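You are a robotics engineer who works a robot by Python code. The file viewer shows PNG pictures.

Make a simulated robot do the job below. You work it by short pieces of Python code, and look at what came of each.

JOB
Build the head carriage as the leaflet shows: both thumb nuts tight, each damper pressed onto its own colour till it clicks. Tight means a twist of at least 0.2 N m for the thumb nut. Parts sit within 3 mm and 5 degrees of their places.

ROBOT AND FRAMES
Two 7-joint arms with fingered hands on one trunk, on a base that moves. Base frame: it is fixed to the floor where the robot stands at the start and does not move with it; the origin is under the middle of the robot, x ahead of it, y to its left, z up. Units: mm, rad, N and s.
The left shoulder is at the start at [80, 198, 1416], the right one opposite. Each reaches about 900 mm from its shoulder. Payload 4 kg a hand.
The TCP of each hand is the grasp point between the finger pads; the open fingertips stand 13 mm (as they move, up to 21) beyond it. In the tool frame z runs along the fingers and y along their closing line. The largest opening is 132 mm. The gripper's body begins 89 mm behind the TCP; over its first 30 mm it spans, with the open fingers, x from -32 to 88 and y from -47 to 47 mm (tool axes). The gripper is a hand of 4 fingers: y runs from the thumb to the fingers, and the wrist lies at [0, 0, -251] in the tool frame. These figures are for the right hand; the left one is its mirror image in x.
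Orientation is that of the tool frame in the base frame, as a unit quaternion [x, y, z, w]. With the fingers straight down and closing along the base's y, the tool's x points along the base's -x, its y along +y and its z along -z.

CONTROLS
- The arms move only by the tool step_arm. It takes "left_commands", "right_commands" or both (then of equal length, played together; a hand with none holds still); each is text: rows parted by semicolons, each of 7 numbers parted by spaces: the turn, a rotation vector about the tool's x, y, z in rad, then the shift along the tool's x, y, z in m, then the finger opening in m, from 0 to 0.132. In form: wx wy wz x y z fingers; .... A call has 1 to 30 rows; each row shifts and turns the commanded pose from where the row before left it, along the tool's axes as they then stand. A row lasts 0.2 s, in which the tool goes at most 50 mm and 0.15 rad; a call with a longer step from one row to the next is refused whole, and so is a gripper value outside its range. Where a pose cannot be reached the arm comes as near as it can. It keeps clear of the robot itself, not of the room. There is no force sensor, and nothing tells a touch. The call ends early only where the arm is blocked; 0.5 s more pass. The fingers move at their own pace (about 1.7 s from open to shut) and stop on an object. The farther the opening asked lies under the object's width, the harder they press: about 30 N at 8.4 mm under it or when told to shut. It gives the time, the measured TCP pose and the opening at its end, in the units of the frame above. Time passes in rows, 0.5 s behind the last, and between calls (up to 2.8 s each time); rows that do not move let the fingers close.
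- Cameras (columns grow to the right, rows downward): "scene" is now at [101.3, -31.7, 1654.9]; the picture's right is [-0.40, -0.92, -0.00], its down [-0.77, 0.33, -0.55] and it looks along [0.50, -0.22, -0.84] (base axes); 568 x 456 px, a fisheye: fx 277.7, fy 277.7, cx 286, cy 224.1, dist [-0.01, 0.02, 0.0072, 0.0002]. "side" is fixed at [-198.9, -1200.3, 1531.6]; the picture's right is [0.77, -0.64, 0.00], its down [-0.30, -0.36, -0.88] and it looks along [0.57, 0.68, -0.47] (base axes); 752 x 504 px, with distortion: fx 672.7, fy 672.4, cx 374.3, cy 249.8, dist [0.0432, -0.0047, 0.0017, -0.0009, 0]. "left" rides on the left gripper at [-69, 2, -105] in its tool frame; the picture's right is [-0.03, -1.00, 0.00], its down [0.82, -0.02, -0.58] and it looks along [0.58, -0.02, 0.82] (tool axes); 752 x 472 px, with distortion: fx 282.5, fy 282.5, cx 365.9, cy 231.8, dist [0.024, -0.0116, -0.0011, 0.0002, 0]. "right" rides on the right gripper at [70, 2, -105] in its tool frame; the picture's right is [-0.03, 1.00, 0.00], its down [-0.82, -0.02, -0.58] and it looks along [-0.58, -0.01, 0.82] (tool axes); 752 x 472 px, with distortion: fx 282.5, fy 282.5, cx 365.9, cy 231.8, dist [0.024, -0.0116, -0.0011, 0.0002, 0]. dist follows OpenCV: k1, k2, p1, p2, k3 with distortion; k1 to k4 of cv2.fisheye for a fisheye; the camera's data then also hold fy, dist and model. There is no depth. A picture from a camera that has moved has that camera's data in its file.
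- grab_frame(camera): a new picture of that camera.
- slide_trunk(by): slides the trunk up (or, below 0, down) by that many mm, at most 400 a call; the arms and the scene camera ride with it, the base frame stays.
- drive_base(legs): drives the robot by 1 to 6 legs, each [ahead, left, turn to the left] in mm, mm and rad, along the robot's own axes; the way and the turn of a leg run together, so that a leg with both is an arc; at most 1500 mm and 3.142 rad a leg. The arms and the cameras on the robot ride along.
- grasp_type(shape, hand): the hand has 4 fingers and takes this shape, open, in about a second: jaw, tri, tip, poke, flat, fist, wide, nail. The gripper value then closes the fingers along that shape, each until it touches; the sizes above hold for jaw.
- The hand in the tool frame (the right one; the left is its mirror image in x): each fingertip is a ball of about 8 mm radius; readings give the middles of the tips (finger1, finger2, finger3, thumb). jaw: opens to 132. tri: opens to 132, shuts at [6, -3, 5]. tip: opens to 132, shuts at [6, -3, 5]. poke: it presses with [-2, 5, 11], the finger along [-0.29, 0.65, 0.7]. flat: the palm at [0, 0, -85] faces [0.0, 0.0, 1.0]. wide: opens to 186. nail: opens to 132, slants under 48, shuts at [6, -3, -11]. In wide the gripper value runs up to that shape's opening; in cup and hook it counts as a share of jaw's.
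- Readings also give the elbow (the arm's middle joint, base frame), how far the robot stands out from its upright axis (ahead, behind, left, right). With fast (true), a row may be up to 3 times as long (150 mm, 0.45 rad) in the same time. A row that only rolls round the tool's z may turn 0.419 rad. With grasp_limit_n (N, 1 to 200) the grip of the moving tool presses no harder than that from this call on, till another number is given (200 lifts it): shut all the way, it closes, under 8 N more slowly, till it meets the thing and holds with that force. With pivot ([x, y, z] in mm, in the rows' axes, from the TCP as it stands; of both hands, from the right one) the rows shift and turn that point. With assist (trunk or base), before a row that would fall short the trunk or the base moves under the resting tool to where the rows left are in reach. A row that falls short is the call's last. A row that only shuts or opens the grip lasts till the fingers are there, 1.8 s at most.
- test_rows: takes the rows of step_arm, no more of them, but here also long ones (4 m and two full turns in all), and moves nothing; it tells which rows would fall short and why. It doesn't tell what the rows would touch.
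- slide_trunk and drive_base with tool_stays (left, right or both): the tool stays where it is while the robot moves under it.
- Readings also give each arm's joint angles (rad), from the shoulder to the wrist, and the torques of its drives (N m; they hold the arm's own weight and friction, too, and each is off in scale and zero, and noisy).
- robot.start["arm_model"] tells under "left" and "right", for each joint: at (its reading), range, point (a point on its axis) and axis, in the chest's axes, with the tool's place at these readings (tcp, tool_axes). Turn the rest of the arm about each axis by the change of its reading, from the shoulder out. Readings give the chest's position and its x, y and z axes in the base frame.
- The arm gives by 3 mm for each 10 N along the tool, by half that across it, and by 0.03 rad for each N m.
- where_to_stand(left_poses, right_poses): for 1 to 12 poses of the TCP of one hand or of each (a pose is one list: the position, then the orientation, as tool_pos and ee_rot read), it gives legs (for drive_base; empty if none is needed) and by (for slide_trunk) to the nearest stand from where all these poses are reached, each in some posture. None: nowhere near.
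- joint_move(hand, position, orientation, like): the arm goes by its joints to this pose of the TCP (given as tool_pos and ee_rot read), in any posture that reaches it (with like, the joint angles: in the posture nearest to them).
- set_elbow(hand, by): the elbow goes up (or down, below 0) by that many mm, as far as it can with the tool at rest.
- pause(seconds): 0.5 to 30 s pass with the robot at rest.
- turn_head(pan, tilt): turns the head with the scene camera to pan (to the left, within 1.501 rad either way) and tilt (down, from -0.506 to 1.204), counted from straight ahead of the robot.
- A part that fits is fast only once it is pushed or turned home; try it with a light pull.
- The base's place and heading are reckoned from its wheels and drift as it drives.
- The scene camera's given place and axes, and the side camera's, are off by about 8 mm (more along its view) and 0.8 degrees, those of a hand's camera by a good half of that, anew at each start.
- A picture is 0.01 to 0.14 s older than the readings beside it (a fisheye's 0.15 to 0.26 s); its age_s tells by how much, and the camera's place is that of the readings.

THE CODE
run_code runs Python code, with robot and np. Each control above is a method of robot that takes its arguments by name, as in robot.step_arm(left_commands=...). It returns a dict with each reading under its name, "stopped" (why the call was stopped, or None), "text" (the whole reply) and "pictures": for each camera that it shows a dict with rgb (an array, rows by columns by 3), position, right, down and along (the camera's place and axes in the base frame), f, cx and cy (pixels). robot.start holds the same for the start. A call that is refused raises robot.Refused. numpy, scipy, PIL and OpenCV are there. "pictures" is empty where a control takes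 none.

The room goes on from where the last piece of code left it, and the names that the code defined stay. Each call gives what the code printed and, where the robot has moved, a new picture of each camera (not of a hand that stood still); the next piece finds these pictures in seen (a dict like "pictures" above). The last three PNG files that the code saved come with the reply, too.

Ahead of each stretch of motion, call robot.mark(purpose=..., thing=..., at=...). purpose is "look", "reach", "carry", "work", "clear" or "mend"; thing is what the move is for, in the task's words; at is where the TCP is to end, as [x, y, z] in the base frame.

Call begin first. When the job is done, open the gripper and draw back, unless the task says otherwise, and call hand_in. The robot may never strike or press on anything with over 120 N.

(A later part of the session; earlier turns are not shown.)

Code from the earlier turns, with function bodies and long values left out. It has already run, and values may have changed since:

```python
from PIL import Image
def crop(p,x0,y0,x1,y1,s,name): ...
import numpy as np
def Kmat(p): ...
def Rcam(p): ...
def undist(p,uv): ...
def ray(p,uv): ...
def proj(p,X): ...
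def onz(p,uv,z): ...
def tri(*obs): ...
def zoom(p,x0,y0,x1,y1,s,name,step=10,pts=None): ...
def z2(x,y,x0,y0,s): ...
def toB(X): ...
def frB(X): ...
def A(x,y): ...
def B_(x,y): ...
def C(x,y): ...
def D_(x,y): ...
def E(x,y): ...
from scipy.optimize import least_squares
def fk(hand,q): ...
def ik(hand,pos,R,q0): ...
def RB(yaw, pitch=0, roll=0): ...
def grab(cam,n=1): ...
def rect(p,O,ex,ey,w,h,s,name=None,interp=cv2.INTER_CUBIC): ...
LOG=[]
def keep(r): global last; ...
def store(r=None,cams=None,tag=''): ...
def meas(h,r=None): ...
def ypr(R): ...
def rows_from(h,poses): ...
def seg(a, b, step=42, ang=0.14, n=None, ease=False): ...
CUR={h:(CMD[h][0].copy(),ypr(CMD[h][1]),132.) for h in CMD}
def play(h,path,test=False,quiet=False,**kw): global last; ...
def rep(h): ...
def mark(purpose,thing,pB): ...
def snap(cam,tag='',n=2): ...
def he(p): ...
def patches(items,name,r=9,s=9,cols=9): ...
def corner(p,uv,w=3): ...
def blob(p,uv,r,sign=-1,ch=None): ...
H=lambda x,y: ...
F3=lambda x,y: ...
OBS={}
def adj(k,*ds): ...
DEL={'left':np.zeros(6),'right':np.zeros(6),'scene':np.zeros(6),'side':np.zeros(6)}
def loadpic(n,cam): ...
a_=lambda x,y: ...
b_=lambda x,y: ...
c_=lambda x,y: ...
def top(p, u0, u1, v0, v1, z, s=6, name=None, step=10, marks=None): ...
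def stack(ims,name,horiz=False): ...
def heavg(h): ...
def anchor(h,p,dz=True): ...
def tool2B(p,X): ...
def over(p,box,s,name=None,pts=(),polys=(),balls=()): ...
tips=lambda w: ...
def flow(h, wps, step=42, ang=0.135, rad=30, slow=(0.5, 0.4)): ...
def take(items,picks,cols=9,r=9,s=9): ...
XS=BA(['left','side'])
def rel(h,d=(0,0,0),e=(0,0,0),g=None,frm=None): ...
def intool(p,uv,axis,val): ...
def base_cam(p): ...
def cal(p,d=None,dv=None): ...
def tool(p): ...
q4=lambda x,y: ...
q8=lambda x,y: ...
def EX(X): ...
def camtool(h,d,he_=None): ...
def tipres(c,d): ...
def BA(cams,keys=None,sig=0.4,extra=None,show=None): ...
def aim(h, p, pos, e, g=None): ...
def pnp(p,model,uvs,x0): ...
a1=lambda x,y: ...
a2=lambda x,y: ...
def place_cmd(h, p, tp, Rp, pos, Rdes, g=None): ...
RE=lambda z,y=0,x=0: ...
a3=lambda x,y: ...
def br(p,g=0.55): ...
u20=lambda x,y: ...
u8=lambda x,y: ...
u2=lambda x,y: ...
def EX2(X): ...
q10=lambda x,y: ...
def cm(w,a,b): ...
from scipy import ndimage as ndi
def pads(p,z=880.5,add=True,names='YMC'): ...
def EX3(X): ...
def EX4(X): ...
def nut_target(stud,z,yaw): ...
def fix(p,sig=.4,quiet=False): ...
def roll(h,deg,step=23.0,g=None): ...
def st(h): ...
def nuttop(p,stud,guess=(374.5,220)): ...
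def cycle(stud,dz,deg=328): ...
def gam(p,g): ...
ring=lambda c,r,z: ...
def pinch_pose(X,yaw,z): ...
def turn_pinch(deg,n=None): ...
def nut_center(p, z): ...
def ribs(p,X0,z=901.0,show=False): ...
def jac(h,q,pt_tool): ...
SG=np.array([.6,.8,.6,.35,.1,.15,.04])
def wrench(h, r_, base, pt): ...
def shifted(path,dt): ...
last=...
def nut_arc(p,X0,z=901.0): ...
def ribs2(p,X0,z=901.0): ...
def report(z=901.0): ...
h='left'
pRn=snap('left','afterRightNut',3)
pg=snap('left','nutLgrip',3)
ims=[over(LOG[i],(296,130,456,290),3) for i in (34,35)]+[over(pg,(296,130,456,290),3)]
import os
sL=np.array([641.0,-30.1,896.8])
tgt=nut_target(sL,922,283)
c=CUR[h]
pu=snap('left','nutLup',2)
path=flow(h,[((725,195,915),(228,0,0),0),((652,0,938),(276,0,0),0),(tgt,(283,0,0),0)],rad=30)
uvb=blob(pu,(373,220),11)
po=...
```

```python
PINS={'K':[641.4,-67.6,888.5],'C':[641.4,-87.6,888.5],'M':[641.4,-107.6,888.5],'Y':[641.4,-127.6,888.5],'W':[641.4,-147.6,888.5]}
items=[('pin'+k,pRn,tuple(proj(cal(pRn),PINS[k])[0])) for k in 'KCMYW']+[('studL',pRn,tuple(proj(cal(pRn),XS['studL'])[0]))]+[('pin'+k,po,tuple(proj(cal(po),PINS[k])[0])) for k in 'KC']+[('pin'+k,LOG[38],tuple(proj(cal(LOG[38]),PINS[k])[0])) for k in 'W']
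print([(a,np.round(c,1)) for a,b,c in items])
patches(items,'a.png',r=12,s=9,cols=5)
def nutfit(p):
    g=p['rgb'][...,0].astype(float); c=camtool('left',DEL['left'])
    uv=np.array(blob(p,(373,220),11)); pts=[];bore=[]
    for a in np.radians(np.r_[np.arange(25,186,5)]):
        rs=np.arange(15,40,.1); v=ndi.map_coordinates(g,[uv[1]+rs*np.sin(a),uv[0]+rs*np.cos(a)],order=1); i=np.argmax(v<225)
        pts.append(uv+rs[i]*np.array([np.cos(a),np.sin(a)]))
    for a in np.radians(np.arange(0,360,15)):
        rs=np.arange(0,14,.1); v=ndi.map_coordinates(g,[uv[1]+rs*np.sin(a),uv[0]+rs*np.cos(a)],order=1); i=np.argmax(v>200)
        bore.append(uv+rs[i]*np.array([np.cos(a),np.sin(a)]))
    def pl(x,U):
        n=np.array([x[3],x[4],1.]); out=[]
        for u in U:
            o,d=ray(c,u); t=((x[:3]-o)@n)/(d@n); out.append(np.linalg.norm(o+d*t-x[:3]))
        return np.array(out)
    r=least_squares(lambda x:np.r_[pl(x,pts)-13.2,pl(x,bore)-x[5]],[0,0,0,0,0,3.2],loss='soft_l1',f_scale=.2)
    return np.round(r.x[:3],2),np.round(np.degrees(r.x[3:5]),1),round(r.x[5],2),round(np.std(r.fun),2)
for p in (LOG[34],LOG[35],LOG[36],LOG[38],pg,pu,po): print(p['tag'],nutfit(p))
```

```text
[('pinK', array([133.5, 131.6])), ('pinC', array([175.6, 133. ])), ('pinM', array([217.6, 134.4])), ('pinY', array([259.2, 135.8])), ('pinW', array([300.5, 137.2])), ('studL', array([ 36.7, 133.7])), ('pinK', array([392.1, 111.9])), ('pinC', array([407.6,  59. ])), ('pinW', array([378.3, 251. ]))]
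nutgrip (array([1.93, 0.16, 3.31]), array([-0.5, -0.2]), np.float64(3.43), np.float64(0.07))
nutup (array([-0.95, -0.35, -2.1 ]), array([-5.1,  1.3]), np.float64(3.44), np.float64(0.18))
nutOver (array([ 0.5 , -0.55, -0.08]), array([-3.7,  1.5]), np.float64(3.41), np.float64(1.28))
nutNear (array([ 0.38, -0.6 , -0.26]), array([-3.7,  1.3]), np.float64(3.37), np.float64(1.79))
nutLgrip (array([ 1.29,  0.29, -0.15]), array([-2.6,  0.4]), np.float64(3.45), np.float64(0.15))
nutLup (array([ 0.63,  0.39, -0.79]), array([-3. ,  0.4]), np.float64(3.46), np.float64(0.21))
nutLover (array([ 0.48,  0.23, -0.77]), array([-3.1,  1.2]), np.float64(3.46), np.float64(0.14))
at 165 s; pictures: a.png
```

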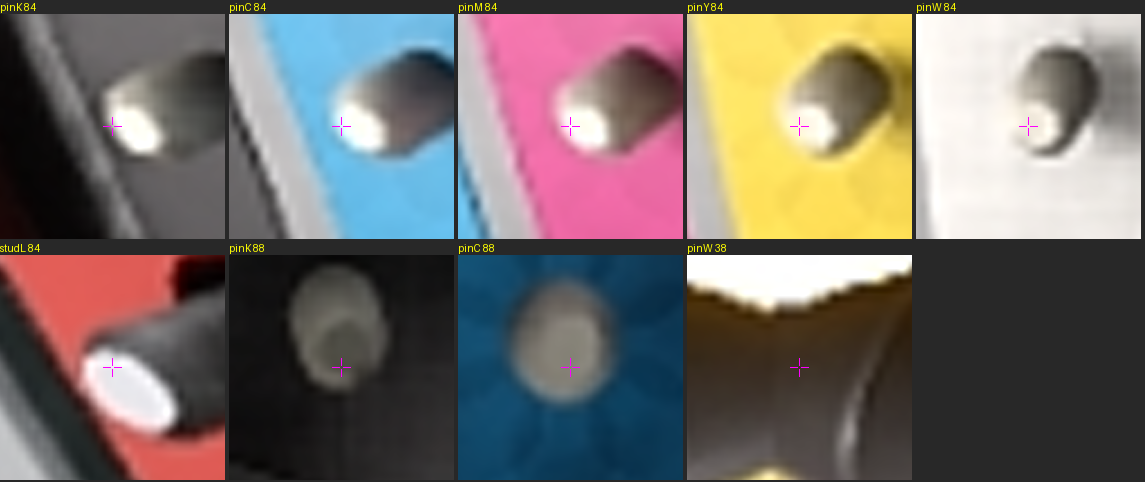

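```python
take(items,{0:(137,132),1:(365,132),2:(589,131),3:(814,131),4:(1040,129),5:(130,392),6:(341,346),7:(572,347)},cols=5,r=12,s=9)
for k in ['pinK','pinC','pinM','pinY','pinW']:
    for p,uv in OBS[k]: print(k,p['id'],np.round(uv,1),onz(cal(p),uv,888.5),onz(cal(p),uv,887.5))
for k in ['pinK','pinC']: print(tri(*[(cal(p),uv) for p,uv in OBS[k]]))
for p,uv in OBS['studL']: print(p['id'],onz(cal(p),uv,896.8))
print(tool(po)[0],ypr(tool(po)[1]))
print('right nut bore',onz(cal(pRn),blob(pRn,(380,148),10,ch=[1,1,-1.6]),901))
```

```text
pinK 84 [136.2 132.3] [641.12 -68.79 888.5 ] [640.81 -68.   887.5 ]
pinK 88 [392.1 109.5] [641.68 -68.5  888.5 ] [641.55 -68.31 887.5 ]
pinC 84 [178.3 133.7] [641.12 -88.77 888.5 ] [640.81 -88.12 887.5 ]
pinC 88 [407.8  56.8] [641.56 -88.32 888.5 ] [641.42 -88.28 887.5 ]
pinM 84 [219.7 135. ] [ 641.17 -108.55  888.5 ] [ 640.85 -108.04  887.5 ]
pinY 84 [260.9 136.4] [ 641.16 -128.36  888.5 ] [ 640.85 -127.99  887.5 ]
pinW 84 [301.9 137.5] [ 641.26 -148.23  888.5 ] [ 640.95 -148.01  887.5 ]
(array([641.35, -68.54, 888.26]), [0.3, 0.3])
(array([641.23, -88.37, 887.97]), [0.3, 0.3])
8 [641.77 -29.38 896.8 ]
0 [641.8  -29.52 896.8 ]
100 [641.64 -30.19 896.8 ]
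11 [641.89 -29.04 896.8 ]
26 [641.74 -29.32 896.8 ]
36 [641.77 -29.36 896.8 ]
38 [641.66 -29.84 896.8 ]
84 [640.51 -29.49 896.8 ]
[640.64 -32.2  919.87] [-76.94   0.03   0.11]
right nut bore [ 640.9  -186.07  901.  ]
at 165 s; pictures: none, as the robot has not moved
```

```python
nutT=np.array([0.3,0.35,13.]); sL=np.array([641.5,-30.05,896.8])
anchor(h,po)
t1=nut_target(sL,910,297); t2=nut_target(sL,906,297)
mark('carry','left thumb nut',nut_target(sL,903.5,297))
a=(t1,np.array([297.,0,0]),0); b=(t2,a[1],0)
play(h,seg(CUR[h],a,n=3)+seg(a,b,n=1)); st(h)
pn2=snap('left','nutLnear',3)
def pinrel(p,ks='KC'):
    out=[]
    items=[('pin'+k,p,tuple(proj(cal(p),np.array(PINS[k]))[0])) for k in ks]
    return items
for k in PINS: PINS[k]=[641.3,PINS[k][1]-0.55,887.5]
items=pinrel(pn2,'KC'); patches(items,'a.png',r=12,s=9,cols=5); print(items[0][2],items[1][2],tool(pn2)[0],nutfit(pn2))
```

```text
anchor shift [-0.96 -1.73 -2.13] [0.06 0.03 0.11]
t 166.5 left pos [640.85 -29.68 905.2 ] ypr [-62.87   0.05   0.1 ] err [-0.48  0.8  -0.8 ] rot [ 0.1  -0.05  0.13] w 0.1 
   q [-0.208, 0.082, 0.138, 1.7, 2.176, 2.473, 2.861] tq [-0.5, 12.89, 11.02, 8.1, 0.17, -0.06, -0.05]
t 166.5 pos [640.85 -29.68 905.2 ] dz -0.8 yawerr 0.13 j7 2.861 tq [-0.5, 12.89, 11.02, 8.1, 0.17, -0.06, -0.05] w 0.1 
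   tips [[-17.8, 3.6, 2.3], [18.0, 2.6, 3.2], [18.0, -2.4, 3.5], [-19.6, -3.1, 4.0]]
(np.float64(420.8893247856728), np.float64(120.31834113836868)) (np.float64(453.3460763254833), np.float64(68.54194422732616)) [641.11 -29.19 905.48] (array([ 0.7 ,  0.14, -0.51]), array([-3.4,  0.2]), np.float64(3.52), np.float64(0.13))
at 167 s; pictures: scene, left, side, a.png
```

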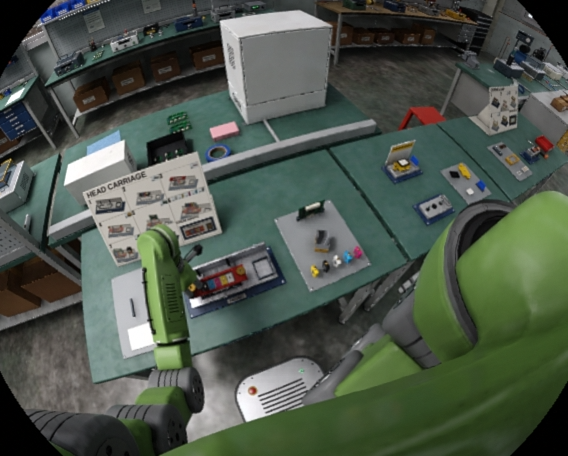

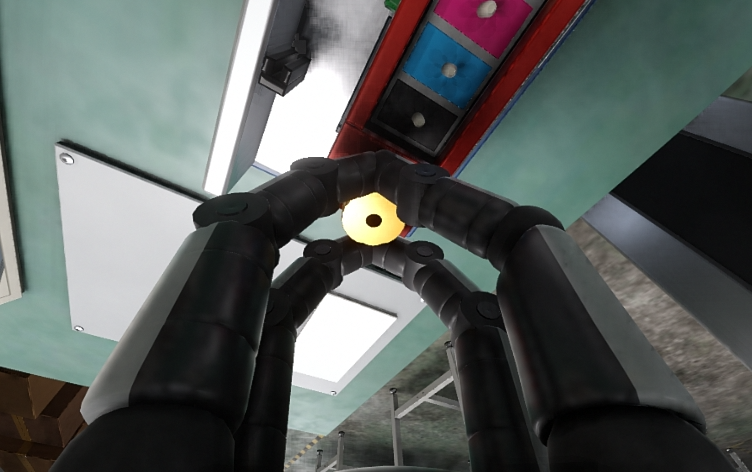

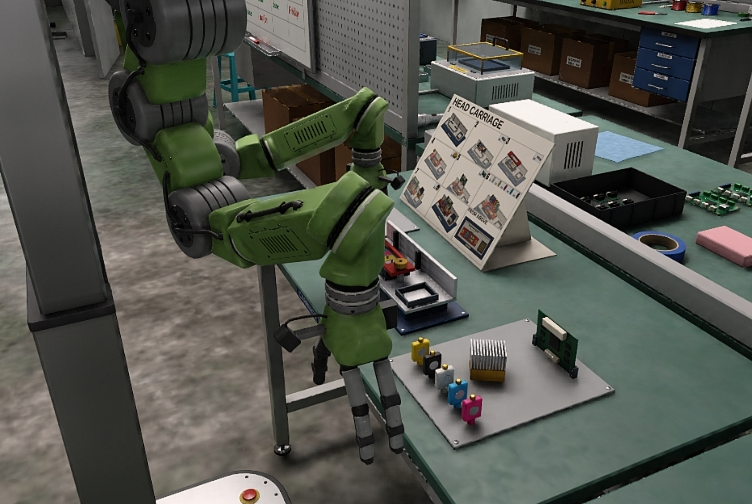

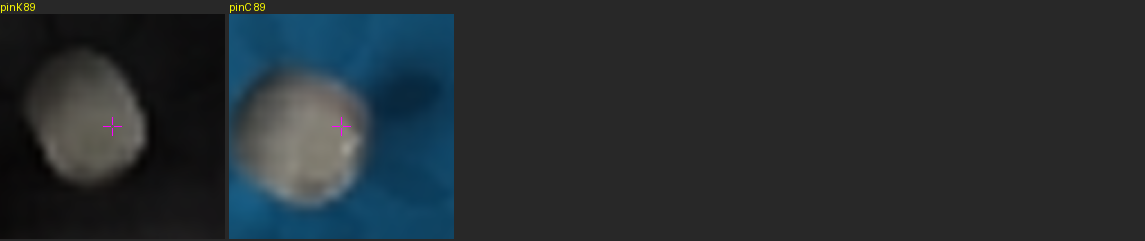

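```python
take(items,{0:(98,148),1:(318,150)},cols=5,r=12,s=9)
print([onz(cal(pn2),OBS['pin'+k][-1][1],887.5) for k in 'KC'])
mark('work','left thumb nut',CUR[h][0]+[0,0,-3])
play(h,seg(CUR[h],rel(h,(0.3,-0.3,-3)),n=2),quiet=True); st(h)
p=snap('left','nutLon',3); print(tool(p)[0],nutfit(p))
```

```text
[array([641.31, -67.1 , 887.5 ]), array([641.58, -87.06, 887.5 ])]
t 167.4 pos [641.33 -29.55 903.3 ] dz 0.3 yawerr 0.13 j7 2.869 tq [0.44, 15.04, 10.83, 6.7, -0.02, -0.56, -0.07] w 0.1 
   tips [[-17.8, 3.6, 2.3], [18.0, 2.6, 3.2], [18.0, -2.4, 3.5], [-19.6, -3.1, 4.0]]
[641.19 -29.67 904.28] (array([ 3.28, -0.33,  2.97]), array([219.4, -14. ]), np.float64(3.86), np.float64(0.2))
at 167 s; pictures: scene, side
```

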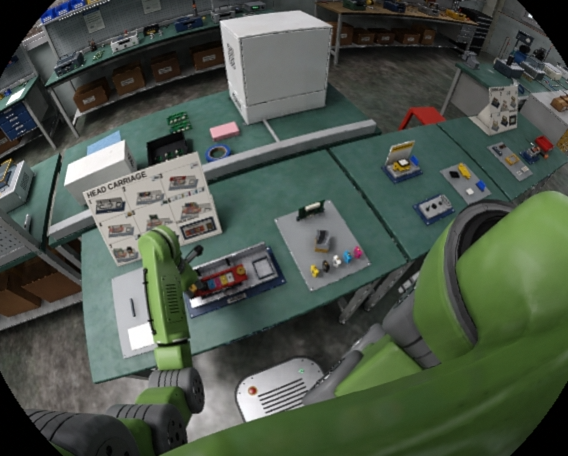

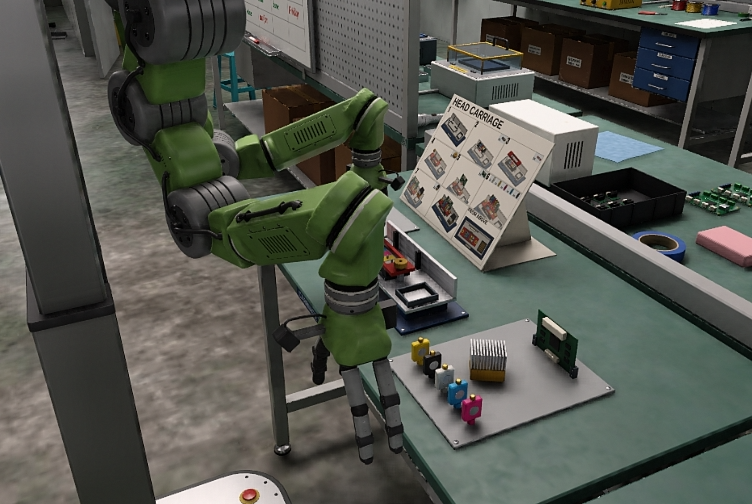

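```python
pon=p
ims=[over(q,(306,150,446,280),4) for q in (pn2,pon,LOG[41])]
stack(ims,'a.png',horiz=True)
baseL=np.array([0.0,13.2,11.6,7.4,0.15,0.03,-0.09])
for q in (po,pn2,pon):
    w,s_,R=wrench('left',q['r'],baseL,(0,0,8)); print(w,s_)
for q in (pn2,pon,LOG[38],LOG[40],LOG[41],LOG[42],LOG[43]): print(q['tag'],blob(q,(373,220),11),tool(q)[0],meas('left',q['r'])[0])
```

```text
[-0.03  0.04 -0.49 -0.01  0.   -0.02] [1.32 0.64 1.39 0.08 0.08 0.04]
[ 0.15 -0.18  0.48  0.01 -0.02  0.03] [1.2  0.61 1.34 0.08 0.08 0.04]
[ 4.45 -0.31 -4.7  -0.    0.01  0.02] [1.19 0.61 1.33 0.08 0.08 0.04]
nutLnear (373.39050959767604, 220.153301752454) [641.11 -29.19 905.48] [640.85 -29.68 905.2 ]
nutLon (374.4053019776024, 221.1444587868229) [641.19 -29.67 904.28] [641.33 -29.55 903.3 ]
nutNear (374.9632630833741, 219.204552633012) [ 642.5  -186.08  913.97] [ 642.37 -187.32  913.1 ]
nutOn (374.451832749946, 219.38349214737684) [ 641.32 -186.03  904.62] [ 641.91 -186.    904.7 ]
nutOn2 (374.9020180463515, 220.85883837978636) [ 641.78 -186.53  904.32] [ 641.58 -186.71  904.4 ]
turn (375.1588760181736, 220.44214317874835) [ 642.28 -186.1   902.05] [ 642.27 -185.8   902.1 ]
turn (374.3378244822523, 221.98584534292237) [ 641.84 -185.77  902.46] [ 643.26 -185.64  902.5 ]
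at 167 s; pictures: a.png
```

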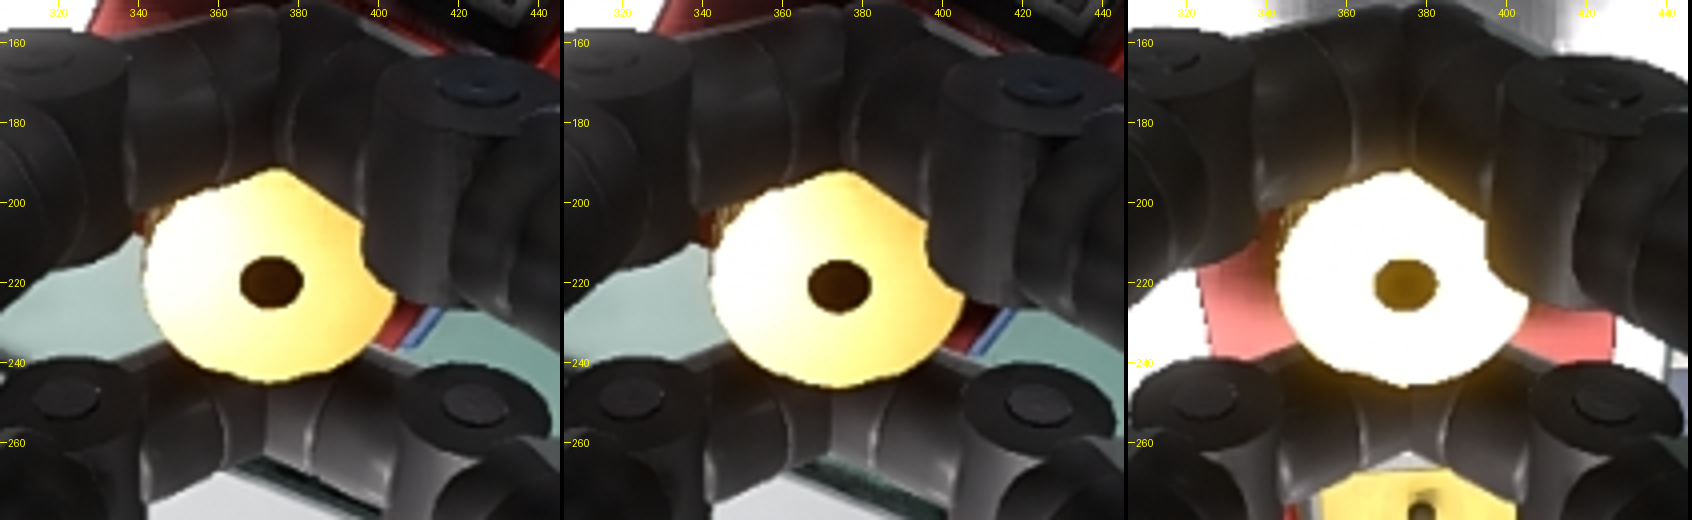

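```python
mark('work','left thumb nut',CUR[h][0]+[-0.6,0,-0.8])
a=rel(h,(-0.6,0.1,-0.8)); path=[a]+seg(a,rel(h,e=(-326,0,0),frm=a),n=14)
play(h,path,quiet=True); st(h)
p1=snap('left','L stroke1',3); print(tool(p1)[0],blob(p1,(373,220),11),wrench('left',last,baseL,(0,0,8))[0])
over(p1,(286,130,466,290),4,'a.png')
```

```text
t 170.8 pos [642.11 -30.9  902.6 ] dz 0.4 yawerr -0.10 j7 -2.684 tq [-0.77, 11.56, 12.87, 6.55, -0.02, 0.0, -0.08] w 0.1 
   tips [[-17.8, 3.6, 2.3], [18.0, 2.6, 3.2], [18.0, -2.4, 3.5], [-19.6, -3.1, 4.0]]
[641.71 -30.26 902.87] (373.49269308186507, 221.08922712107426) [-0.45  0.55 -0.59  0.03 -0.    0.01]
at 171 s; pictures: scene, left, side, a.png
```

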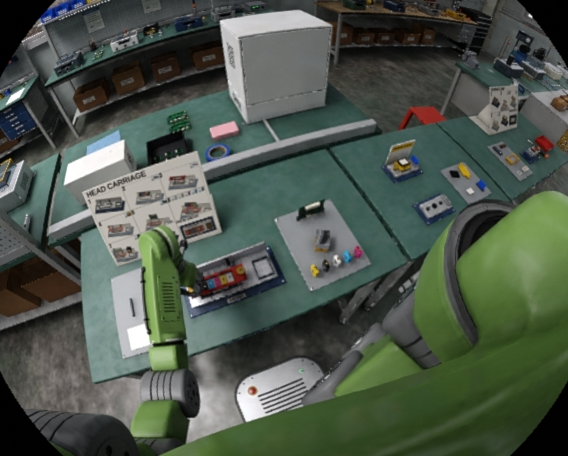

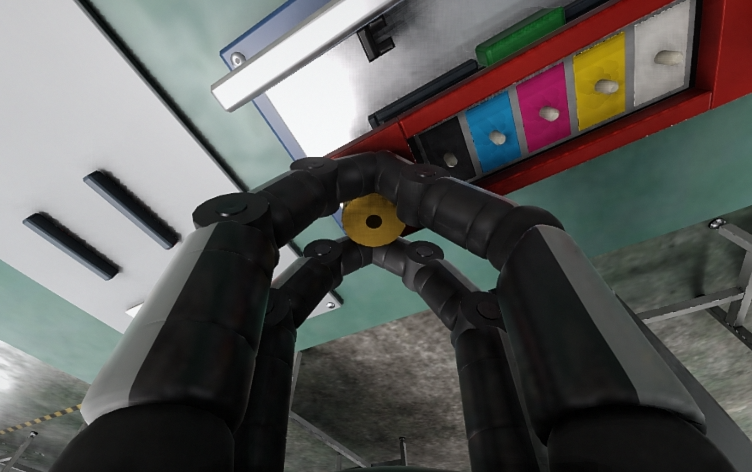

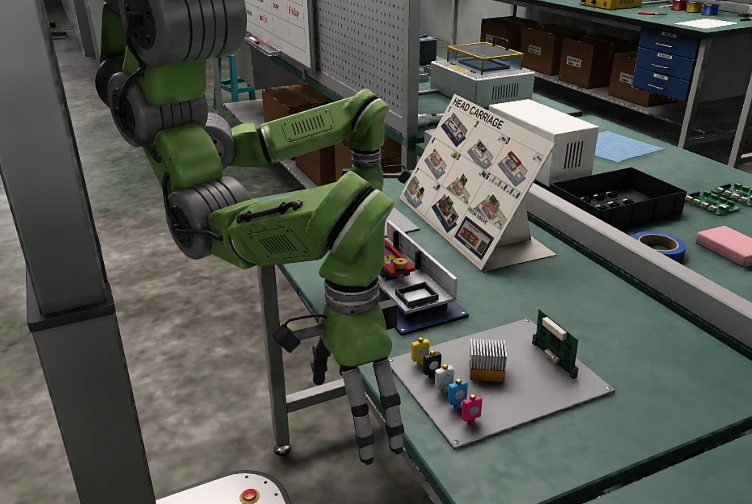

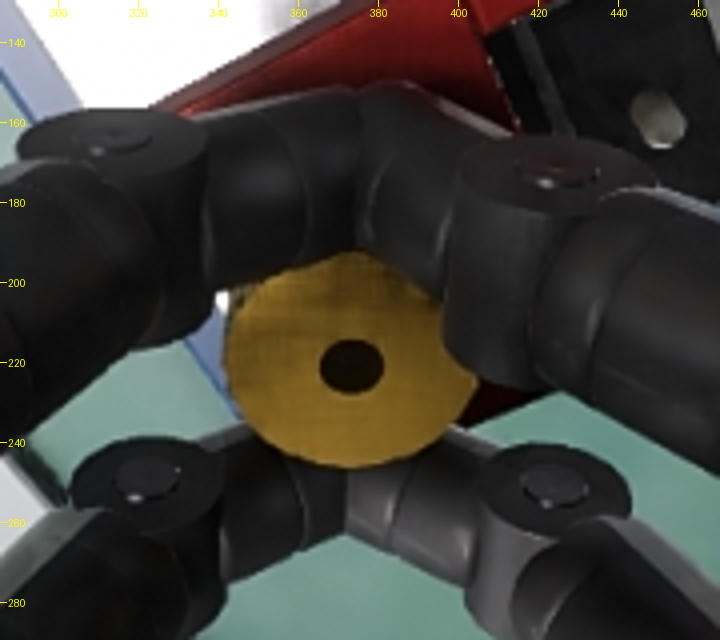

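```python
def back(dz=0,dxy=(0,0),deg=326):
    a=rel(h,g=22); b=rel(h,(dxy[0],dxy[1],dz),g=22)
    path=[a]+([b] if (dz or dxy[0] or dxy[1]) else [])+seg(b,rel(h,e=(deg,0,0),frm=b),n=int(np.ceil(deg/23.5)))
    r=play(h,path,quiet=True); st(h); p=snap('left','L back',3)
    return p
def stroke(deg=326):
    a=rel(h,g=0); path=[a,a]+seg(a,rel(h,e=(-deg,0,0),frm=a),n=int(np.ceil(deg/23.5)))
    r=play(h,path,quiet=True); st(h); p=snap('left','L stroke',3)
    print('   F',wrench('left',last,baseL,(0,0,8))[0][:3],'tool',tool(p)[0]); return p
def nut_axis(p,zs=None):
    # nut top height from where the bore's ray meets the stud's axis, found from the pins in the same picture
    uv=blob(gam(p,1),(373,217),13); o,d=ray(cal(p),uv); t,R=tool(p)
    return uv,intool(p,uv,0,0.0),t
mark('work','left thumb nut',CUR[h][0]+[0,0,1.8])
pb1=back(dz=1.8)
print(nut_axis(pb1), nut_axis(LOG[44]), nut_axis(LOG[49]))
stack([over(q,(286,130,466,290),4) for q in (pb1,LOG[44])],'a.png',horiz=True)
```

```text
t 175.3 left pos [601.2  -16.46 899.7 ] ypr [159.91  -4.49  -0.37] err [-39.83  14.21  -4.3 ] rot [  -5.55    1.67 -137.02] w 15.4 
   q [-0.187, -0.141, 0.445, 1.58, 2.131, 2.56, 0.382] tq [-3.6, 11.74, 12.68, 7.78, 1.49, 1.45, -0.25]
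STOPPED stopped in row 12 (left hand): the arm was blocked; the commanded pose is now the measured one
t 175.3 pos [601.2  -16.46 899.7 ] dz -4.3 yawerr -137.02 j7 0.382 tq [-3.6, 11.74, 12.68, 7.78, 1.49, 1.45, -0.25] w 15.4 
   tips [[-17.7, 1.9, -1.3], [17.7, -0.8, -3.1], [17.5, -11.2, 2.0], [-19.4, -7.9, 1.6]]
((367.00335174739774, 237.71297784497293), array([  0.  ,   2.85, -13.69]), array([601.63, -16.38, 900.71])) ((375.3175078678537, 221.6650398020835), array([ 0.  , -0.58, -2.58]), array([ 642.28, -186.69,  903.61])) ((376.72756421675155, 222.28775517474796), array([ 0.  , -1.14, -3.02]), array([ 642.73, -187.42,  902.04]))
at 175 s; pictures: scene, left, side, a.png
```

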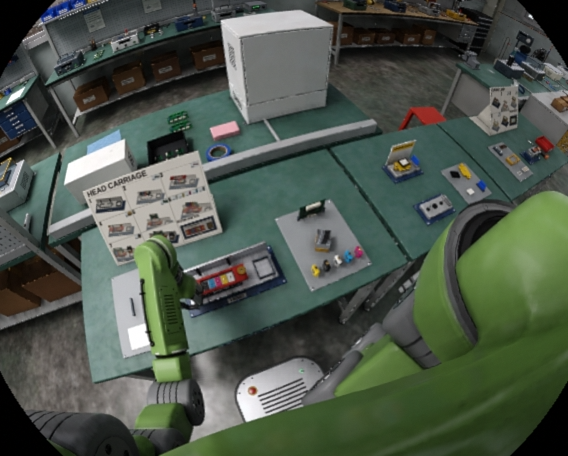

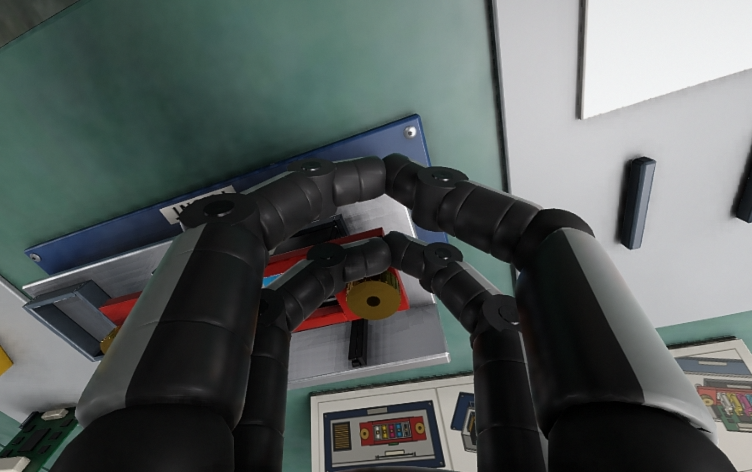

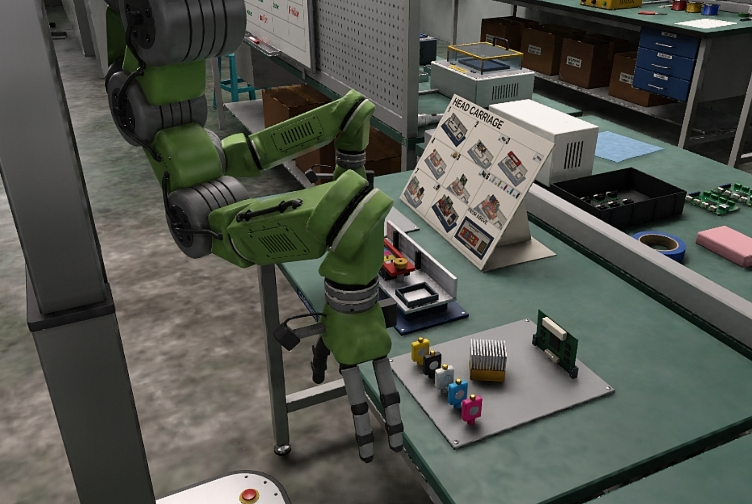

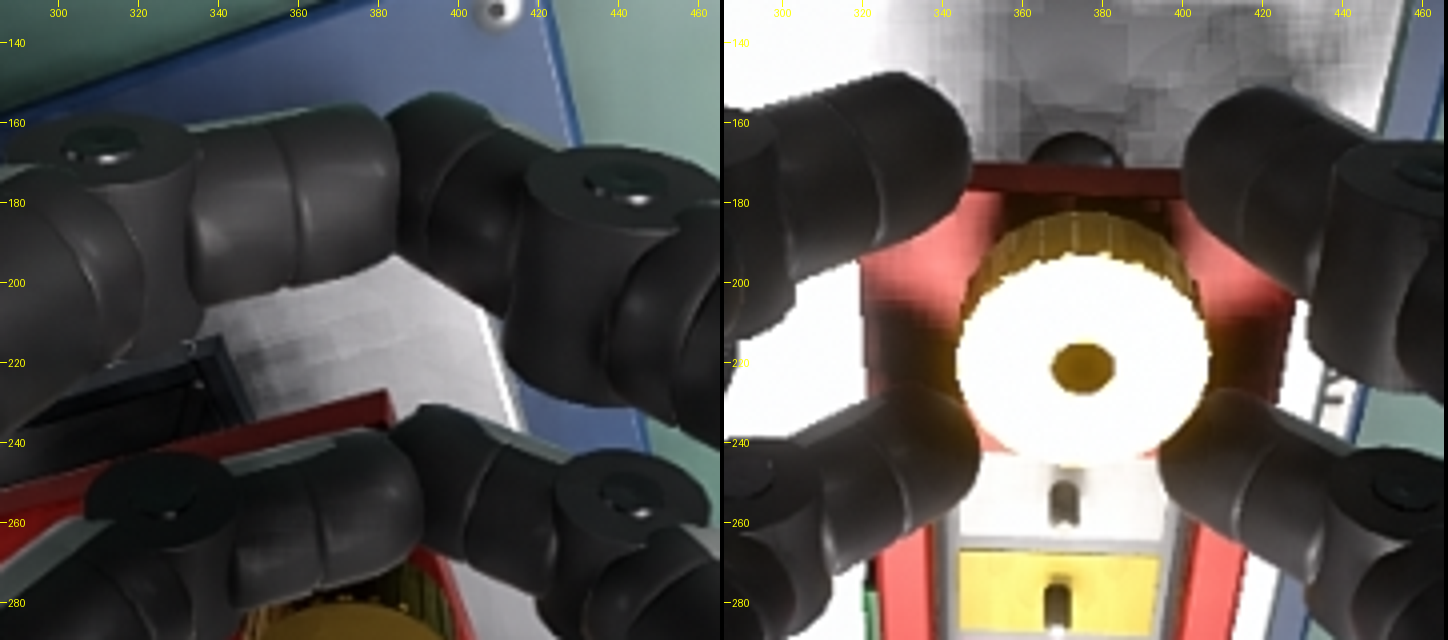

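```python
print(last['text'][:1800])
pbk=snap('left','L blocked',3); sdb=snap('side','L blocked',3)
J,R=jac('left',last['left_joint angles'],(0,0,0)); d=np.array(last['left_joint torques'])-np.array([-0.3,11.0,12.9,6.9,0.1,0.03,-0.09])
w=np.linalg.lstsq(J/SG[:,None],d/SG,rcond=None)[0]; print('wrench chest',w,'in tool',w[:3]@R,w[3:]@R)
over(pbk,(236,120,516,380),4,'a.png',pts=[[641.5,-30,904],[641.5,-30,887]])
Image.fromarray(sdb['rgb'][80:320,240:480]).resize((960,960),Image.BICUBIC).save('b.png')
```

```text
clock: 175.3
left_tool_pos: [576.6, -171.0, 899.7]
left_ee_rot: [0.953, -0.301, -0.039, 0.005]
left_gripper_width: 15.4
left_shape: tri
left_fingertips: [[-17.7, 1.9, -1.3], [17.7, -0.8, -3.1], [17.5, -11.2, 2.0], [-19.4, -7.9, 1.6]]
left_joint angles: [-0.187, -0.141, 0.445, 1.58, 2.131, 2.56, 0.382]
left_joint torques: [-3.6, 11.74, 12.68, 7.78, 1.49, 1.45, -0.25]
left_elbow: [322.4, -46.7, 1096.2]
right_tool_pos: [185.0, -690.7, 987.0]
right_ee_rot: [0.13, 0.992, 0.0, 0.0]
right_gripper_width: 132.0
right_shape: jaw
right_fingertips: [[18.3, 73.7, 5.2], [-18.7, 73.6, 4.5], [-18.4, -75.0, 4.6], [18.1, -73.2, 5.0]]
right_joint angles: [1.25, -0.675, 1.117, 1.571, 1.991, 2.7, -0.827]
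right_joint torques: [-0.59, 4.2, 11.66, 7.07, -0.06, -0.05, 0.07]
right_elbow: [163.4, -400.0, 1142.5]
left joints allow a turn about the tool's z of: [3.665, -2.618]
trunk travel left (down, up): [-818.0, 22.0]
robot x, y, heading: [141.1, -187.0, -0.258]
stands out: [500.0, 275.0, 278.0, 555.0]
chest position: [141.7, -188.4, 1408.2]
chest axes: [[0.9662, -0.2579, -0.0014], [0.2579, 0.9662, -0.001], [0.0016, 0.0006, 1.0]]
head pan, tilt: [-0.408, 0.991]
stopped in row 12 (left hand): the arm was blocked; the commanded pose is now the measured one
wrench chest [-4.75 -8.16  4.72  0.8  -0.1  -0.22] in tool [-1.95  9.44 -4.3 ] [ 0.8  -0.18  0.16]
at 176 s; pictures: a.png, b.png
```

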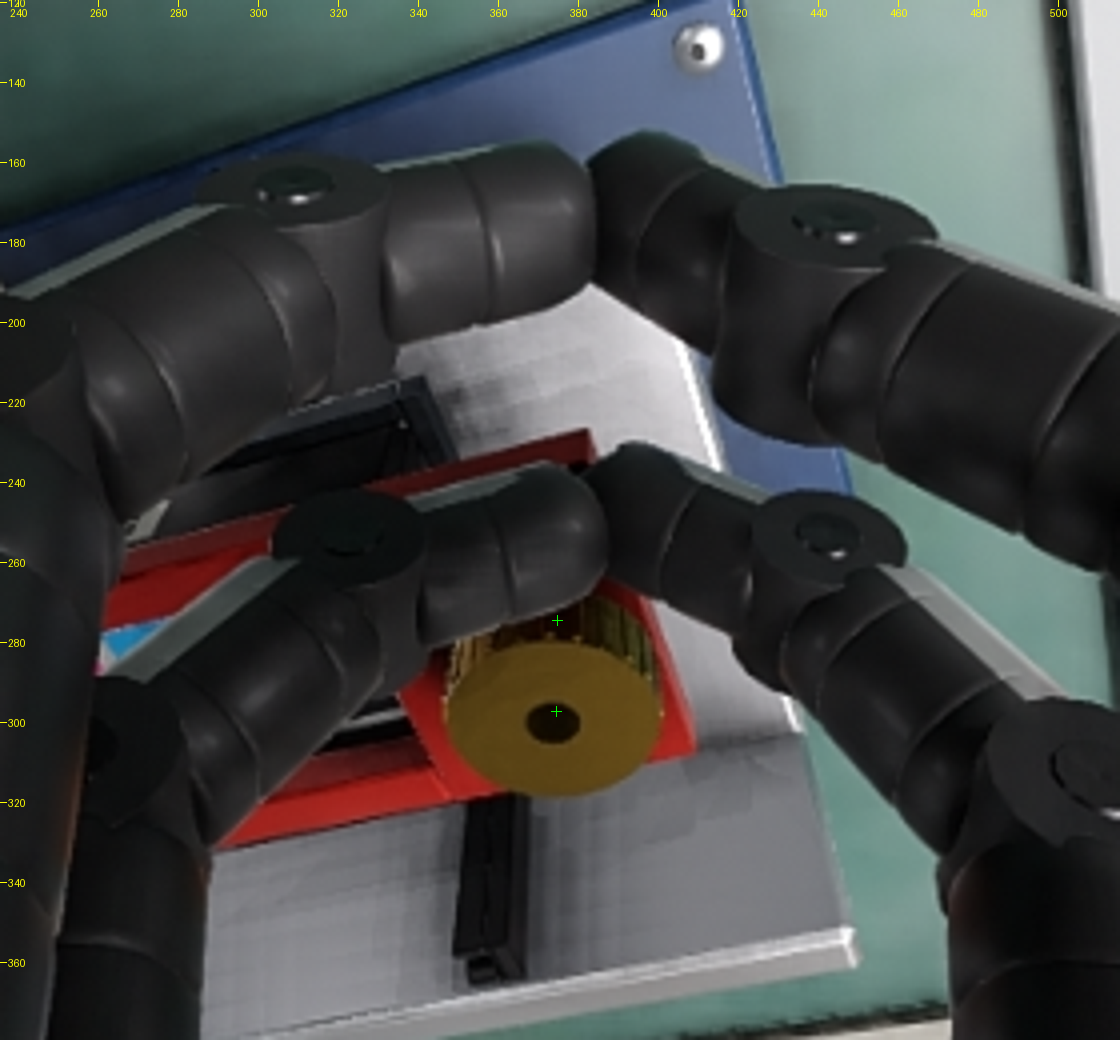

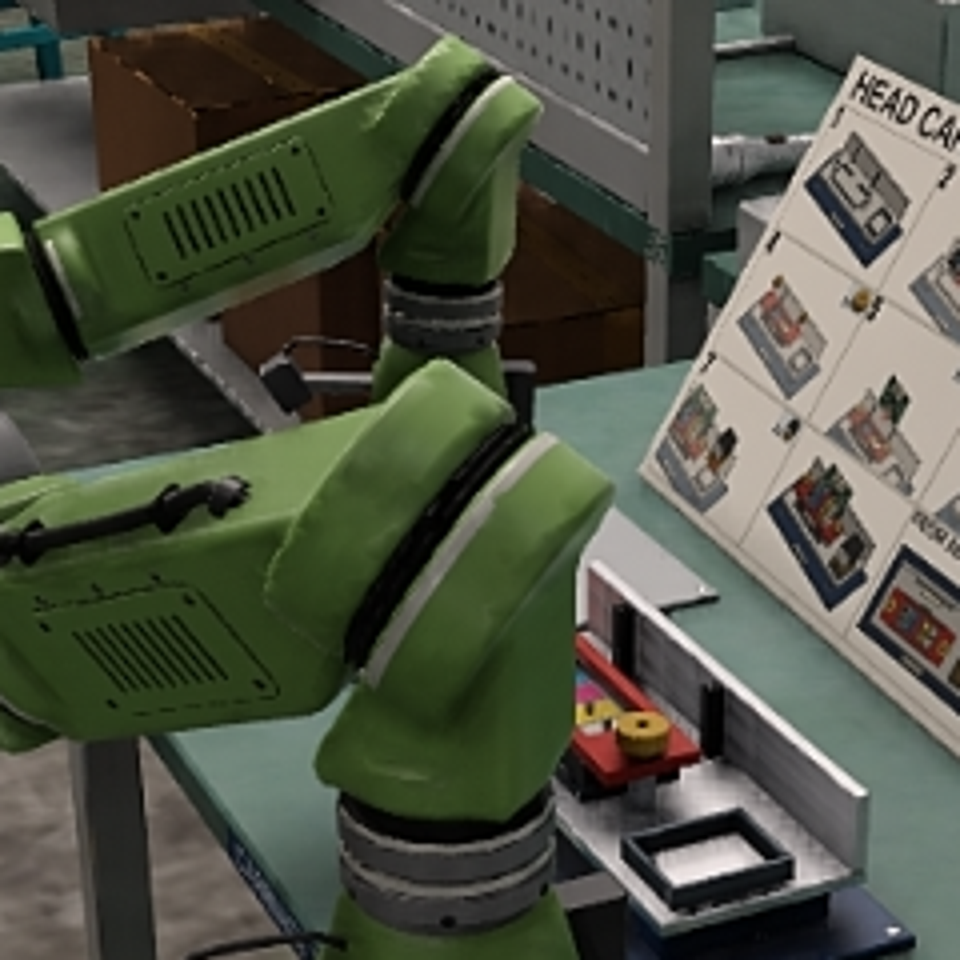

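```python
for p in LOG:
    if p['cam']=='left' and 'r' in p and p.get('id',0)>=32: 
        r_=p['r']; print(p['id'],p.get('tag'),r_['clock'],'w',r_['left_gripper_width'],r_['left_fingertips'],r_['left_joint torques'],r_.get('robot x, y, heading'))
```

```text
-186.6, -0.259]
43 turn 61.6 w 0.0 [[-17.9, 3.0, 2.5], [17.9, 1.7, 3.2], [18.3, -3.7, 4.2], [-18.5, -1.2, 4.3]] [-0.88, 15.39, 11.93, 6.06, 0.48, 0.17, -0.07] [142.8, -186.6, -0.259]
44 back 66.6 w 19.2 [[-17.8, 19.7, 6.4], [18.5, 17.9, 6.3], [17.8, -17.7, 5.8], [-18.1, -18.1, 5.2]] [-0.1, 16.66, 12.05, 7.54, 0.1, 0.04, -0.18] [142.8, -186.6, -0.259]
45 stroke2 70.9 w 0.2 [[-17.4, 2.3, 3.0], [18.0, 3.6, 4.2], [18.2, -2.0, 3.8], [-18.9, -3.6, 3.6]] [-1.14, 19.89, 16.23, 8.55, 0.22, 0.17, -0.09] [142.8, -186.6, -0.259]
46 stroke 79.8 w 0.0 [[-18.5, 4.2, 3.3], [17.8, 2.9, 3.2], [17.5, -3.0, 2.7], [-18.8, -2.0, 3.6]] [-0.64, 19.51, 16.92, 9.2, 0.26, -0.33, -0.14] [142.8, -186.6, -0.259]
47 stroke 88.5 w 0.1 [[-18.2, 6.3, 4.9], [18.5, 3.3, 4.1], [17.9, -5.4, 4.7], [-19.1, -1.2, 4.0]] [-0.83, 18.29, 16.7, 7.68, 0.22, -0.34, -0.13] [142.8, -186.6, -0.259]
48 stroke 96.9 w 0.0 [[-18.1, 5.5, 4.0], [17.6, 14.1, 4.2], [17.5, 7.4, -2.6], [-18.9, -0.6, 2.8]] [-1.78, 16.83, 14.59, 7.56, 0.34, 0.13, -0.14] [142.9, -186.6, -0.259]
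49 back 101.4 w 22.4 [[-17.8, 19.0, 5.0], [18.5, 19.0, 5.7], [18.5, -18.2, 5.0], [-18.4, -19.0, 4.6]] [0.37, 13.69, 10.29, 5.75, 0.12, 0.34, -0.03] [142.8, -186.6, -0.259]
51 stroke6 105.4 w 0.0 [[-18.9, 14.9, 7.8], [17.9, 4.3, 4.6], [17.9, -6.9, 4.8], [-17.4, 7.5, 0.2]] [0.71, 22.36, 17.73, 9.93, -0.54, -2.72, -0.36] [141.5, -187.3, -0.259]
52 blocked 105.4 w 0.0 [[-18.9, 14.9, 7.8], [17.9, 4.3, 4.6], [17.9, -6.9, 4.8], [-17.4, 7.5, 0.2]] [0.71, 22.36, 17.73, 9.93, -0.54, -2.72, -0.36] [141.5, -187.3, -0.259]
55 blocked 105.4 w 0.0 [[-18.9, 14.9, 7.8], [17.9, 4.3, 4.6], [17.9, -6.9, 4.8], [-17.4, 7.5, 0.2]] [0.71, 22.36, 17.73, 9.93, -0.54, -2.72, -0.36] [141.5, -187.3, -0.259]
57 up 112.6 w 0.0 [[-17.9, 11.2, 8.0], [17.9, 4.3, 4.6], [17.9, -6.9, 4.8], [-18.5, 2.6, 0.6]] [-0.7, 14.68, 14.09, 7.2, 0.04, 0.1, -0.16] [141.6, -187.4, -0.259]
58 pinchHover 114.6 w 42.2 [[-17.5, 28.6, 4.8], [18.4, 28.9, 5.2], [17.6, -28.2, 4.7], [-18.1, -30.5, 5.1]] [-0.36, 17.32, 13.67, 6.67, 0.08, 0.14, -0.08] [141.4, -187.3, -0.259]
59 pinch 116.8 w 21.1 [[-18.3, 17.4, 4.2], [18.5, 4.1, 0.8], [18.4, -4.6, -0.1], [-18.9, -16.4, 4.0]] [-0.56, 17.41, 14.28, 7.53, 0.12, 0.39, -0.16] [141.4, -187.3, -0.259]
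60 pinch7 118.5 w 19.2 [[-18.3, 17.4, 4.2], [18.5, 5.8, 1.7], [18.1, -6.0, 2.1], [-18.8, -18.2, 5.0]] [0.42, 15.9, 13.25, 6.93, -0.14, 0.0, -0.11] [141.4, -187.3, -0.259]
61 pinchturn 119.8 w 19.2 [[-18.3, 17.4, 4.2], [18.5, 5.8, 1.7], [18.1, -6.0, 2.1], [-18.8, -18.2, 5.0]] [1.21, 15.43, 13.62, 7.04, -0.4, -0.26, -0.18] [141.4, -187.3, -0.259]
62 pinchturn 121.1 w 19.2 [[-18.3, 17.4, 4.2], [18.5, 5.8, 1.7], [18.1, -6.0, 2.1], [-18.8, -19.4, 4.9]] [-0.94, 12.47, 12.92, 6.57, 0.35, 0.99, -0.21] [141.5, -187.3, -0.259]
63 pinchturn 122.4 w 19.3 [[-17.7, 17.5, 5.3], [18.5, 5.8, 1.7], [18.1, -6.0, 2.1], [-19.4, -18.1, 4.6]] [-0.51, 15.76, 14.2, 7.37, 0.05, -0.33, -0.28] [141.4, -187.3, -0.259]
64 pinchturn 123.1 w 19.0 [[-18.6, 16.7, 3.6], [18.5, 5.8, 1.7], [18.1, -6.0, 2.1], [-19.4, -18.1, 4.6]] [-0.02, 11.82, 13.33, 7.07, -0.08, 0.6, -0.15] [141.5, -187.4, -0.259]
65 pinchturn 123.8 w 19.1 [[-18.1, 16.3, 3.5], [18.5, 5.8, 1.7], [18.1, -6.0, 2.1], [-19.4, -18.1, 4.6]] [0.58, 10.45, 12.02, 6.5, -0.14, 0.69, -0.25] [141.5, -187.4, -0.259]
66 open 125.4 w 37.9 [[-17.6, 27.2, 5.2], [18.3, 26.5, 5.2], [17.5, -26.4, 3.9], [-19.0, -27.0, 4.5]] [-0.3, 15.0, 13.85, 7.16, 0.14, 0.08, -0.09] [141.4, -187.3, -0.259]
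67 pinchfull 132.5 w 17.2 [[-17.6, 27.2, 5.2], [18.1, 5.9, 4.1], [19.1, -4.0, 2.6], [-18.2, -17.2, 5.0]] [0.33, 16.39, 14.52, 7.75, 0.08, -0.06, 0.11] [141.4, -187.3, -0.259]
68 pinchturn 133.4 w 17.5 [[-18.3, 25.8, 5.2], [18.1, 5.9, 4.1], [19.1, -4.0, 2.6], [-18.5, -17.3, 4.1]] [1.17, 16.88, 15.4, 7.91, -0.28, -0.67, -0.17] [141.4, -187.3, -0.259]
69 pinchturn 134.3 w 17.1 [[-18.3, 25.8, 5.2], [18.1, 5.9, 4.1], [19.1, -4.0, 2.6], [-19.9, -17.8, 3.8]] [0.18, 18.36, 15.03, 8.3, 0.07, -0.97, -0.39] [141.4, -187.3, -0.259]
70 open 137.1 w 37.4 [[-18.5, 26.5, 4.2], [18.5, 27.6, 5.3], [18.0, -26.6, 5.6], [-18.4, -27.0, 5.2]] [-0.55, 14.11, 13.76, 7.61, 0.13, -0.04, -0.08] [141.4, -187.3, -0.259]
71 pinchfull 138.4 w 16.6 [[-17.9, 20.4, 6.7], [18.0, 9.4, 4.6], [17.8, -13.4, 5.5], [-17.8, -19.7, 6.9]] [-0.37, 14.91, 13.07, 7.14, 0.05, 0.07, -0.11] [141.4, -187.3, -0.259]
72 pinchfull 139.3 w 13.7 [[-17.6, 16.8, 3.7], [18.5, 3.5, 3.7], [17.6, -5.4, 3.0], [-17.8, -16.7, 4.7]] [1.2, 17.33, 15.18, 7.8, -0.47, -0.53, -0.06] [141.4, -187.3, -0.259]
73 pinchturn 140.2 w 13.8 [[-17.6, 16.8, 3.7], [18.5, 3.5, 3.7], [17.6, -5.4, 3.0], [-17.9, -15.9, 4.8]] [3.11, 18.21, 14.88, 8.27, -0.69, -1.25, -0.14] [141.4, -187.3, -0.259]
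74 pinchturn 140.8 w 13.8 [[-17.6, 16.8, 3.7], [18.5, 3.5, 3.7], [17.6, -5.4, 3.0], [-17.9, -15.9, 4.8]] [2.1, 17.64, 16.0, 8.71, -1.07, -1.48, -0.12] [141.4, -187.3, -0.259]
75 pinchturn 141.7 w 13.9 [[-17.6, 16.8, 3.7], [18.5, 3.5, 3.7], [17.6, -5.4, 3.0], [-19.6, -15.7, 4.4]] [1.34, 17.08, 15.22, 8.13, -0.43, -0.8, -0.2] [141.5, -187.3, -0.259]
76 pinchturn 142.2 w 13.9 [[-17.6, 16.8, 3.7], [18.5, 3.5, 3.7], [17.6, -5.4, 3.0], [-19.6, -15.7, 4.4]] [1.06, 16.64, 15.14, 8.36, -0.46, -1.0, -0.26] [141.4, -187.3, -0.259]
77 pinchturn 142.7 w 13.9 [[-17.6, 16.8, 3.7], [18.5, 3.5, 3.7], [17.6, -5.4, 3.0], [-19.6, -15.7, 4.4]] [1.39, 16.67, 15.24, 7.99, -0.41, -0.96, -0.29] [141.4, -187.3, -0.259]
78 topHover 146.1 w 6.6 [[-18.1, 9.0, 5.5], [18.7, 9.8, 3.9], [18.3, -10.0, 5.1], [-19.9, -10.9, 5.4]] [0.19, 14.95, 13.74, 6.89, 0.06, 0.17, -0.17] [141.4, -187.3, -0.259]
79 pinchturn 147.6 w 13.0 [[-17.7, 14.3, 5.4], [18.1, 13.1, 5.3], [18.5, -12.2, 5.5], [-19.0, -12.5, 4.4]] [-1.53, 7.82, 7.01, 3.1, 0.32, -0.1, -0.07] [141.4, -187.3, -0.259]
80 pinchturn 148.7 w 12.0 [[-18.1, 16.2, 3.5], [18.1, 13.1, 5.3], [18.5, -12.2, 5.5], [-18.0, -12.1, 4.2]] [-1.2, -1.81, -2.56, -3.36, 0.69, -0.47, -0.24] [141.4, -187.2, -0.259]
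81 pinchturn 149.6 w 11.2 [[-17.9, 14.1, 4.5], [18.1, 13.1, 5.3], [18.5, -12.2, 5.5], [-19.8, -13.0, 5.3]] [-1.27, 0.58, -1.4, -3.46, 0.8, -1.19, -0.52] [141.4, -187.2, -0.259]
82 pinchturn 150.5 w 13.4 [[-17.8, 12.1, 3.2], [18.1, 13.1, 5.3], [18.5, -12.2, 5.5], [-17.4, -20.7, 6.3]] [-1.86, 6.38, 0.71, -1.59, 0.96, -2.16, -0.42] [141.4, -187.2, -0.259]
84 afterRightNut 152.4 w 22.3 [[-18.1, 18.5, 4.3], [18.3, 18.4, 4.5], [18.1, -17.6, 4.5], [-18.4, -19.0, 4.7]] [0.4, 15.42, 13.6, 6.84, 0.14, 0.02, -0.06] [141.4, -187.3, -0.259]
85 overNutL 159.1 w 22.5 [[-18.1, 18.5, 4.3], [18.3, 18.4, 4.5], [18.1, -17.6, 4.5], [-18.4, -19.0, 4.7]] [-0.22, 20.03, 13.3, 7.19, 0.08, 0.14, -0.11] [141.4, -187.3, -0.259]
86 nutLgrip 161.7 w 0.1 [[-17.8, 3.6, 2.3], [18.0, 2.6, 3.2], [18.0, -2.4, 3.5], [-17.8, -3.5, 4.0]] [-0.02, 19.45, 13.25, 7.06, 0.11, 0.29, -0.08] [141.4, -187.3, -0.259]
87 nutLup 162.6 w 0.1 [[-17.8, 3.6, 2.3], [18.0, 2.6, 3.2], [18.0, -2.4, 3.5], [-19.6, -3.1, 4.0]] [-0.2, 20.69, 13.59, 6.76, 0.08, 0.16, -0.12] [141.4, -187.3, -0.259]
88 nutLover 165.4 w 0.1 [[-17.8, 3.6, 2.3], [18.0, 2.6, 3.2], [18.0, -2.4, 3.5], [-19.6, -3.1, 4.0]] [0.23, 12.91, 11.79, 7.1, 0.16, 0.04, -0.11] [141.4, -187.3, -0.259]
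89 nutLnear 166.5 w 0.1 [[-17.8, 3.6, 2.3], [18.0, 2.6, 3.2], [18.0, -2.4, 3.5], [-19.6, -3.1, 4.0]] [-0.5, 12.89, 11.02, 8.1, 0.17, -0.06, -0.05] [141.4, -187.3, -0.259]
90 nutLon 167.4 w 0.1 [[-17.8, 3.6, 2.3], [18.0, 2.6, 3.2], [18.0, -2.4, 3.5], [-19.6, -3.1, 4.0]] [0.44, 15.04, 10.83, 6.7, -0.02, -0.56, -0.07] [141.4, -187.3, -0.259]
91 L stroke1 170.8 w 0.1 [[-17.8, 3.6, 2.3], [18.0, 2.6, 3.2], [18.0, -2.4, 3.5], [-19.6, -3.1, 4.0]] [-0.77, 11.56, 12.87, 6.55, -0.02, 0.0, -0.08] [141.4, -187.3, -0.259]
92 L back 175.3 w 15.4 [[-17.7, 1.9, -1.3], [17.7, -0.8, -3.1], [17.5, -11.2, 2.0], [-19.4, -7.9, 1.6]] [-3.6, 11.74, 12.68, 7.78, 1.49, 1.45, -0.25] [141.1, -187.0, -0.258]
93 L blocked 175.3 w 15.4 [[-17.7, 1.9, -1.3], [17.7, -0.8, -3.1], [17.5, -11.2, 2.0], [-19.4, -7.9, 1.6]] [-3.6, 11.74, 12.68, 7.78, 1.49, 1.45, -0.25] [141.1, -187.0, -0.258]
at 176 s; pictures: none, as the robot has not moved
```

```python
CUR[h]=(CUR[h][0],np.array([160.,0,0]),22)
anchor(h,pbk)
mark('mend','left thumb nut',CUR[h][0]+[-2,0,24])
play(h,seg(CUR[h],rel(h,(-2,0.5,24),g=22),n=3)); st(h)
pbu=snap('left','L up',3)
over(pbu,(236,120,516,380),4,'a.png',pts=[[641.5,-30,904],[641.5,-30,887]])
```

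```text
anchor shift [-39.86  13.27  -2.62] [-0.2  -4.44 -0.49]
t 176.8 left pos [597.57 -18.78 925.1 ] ypr [159.42  -4.4   -0.82] err [-1.59 -1.87 -0.28] rot [-0.36 -0.04 -0.38] w 23.0 
   q [-0.183, -0.199, 0.565, 1.555, 2.065, 2.651, 0.297] tq [-0.23, 11.07, 11.65, 6.61, 0.09, 0.09, -0.09]
t 176.8 pos [597.57 -18.78 925.1 ] dz -0.3 yawerr -0.38 j7 0.297 tq [-0.23, 11.07, 11.65, 6.61, 0.09, 0.09, -0.09] w 23.0 
   tips [[-17.1, 19.4, 5.5], [19.2, 19.0, 4.9], [18.3, -19.6, 4.7], [-18.6, -18.4, 5.2]]
at 177 s; pictures: scene, left, side, a.png
```

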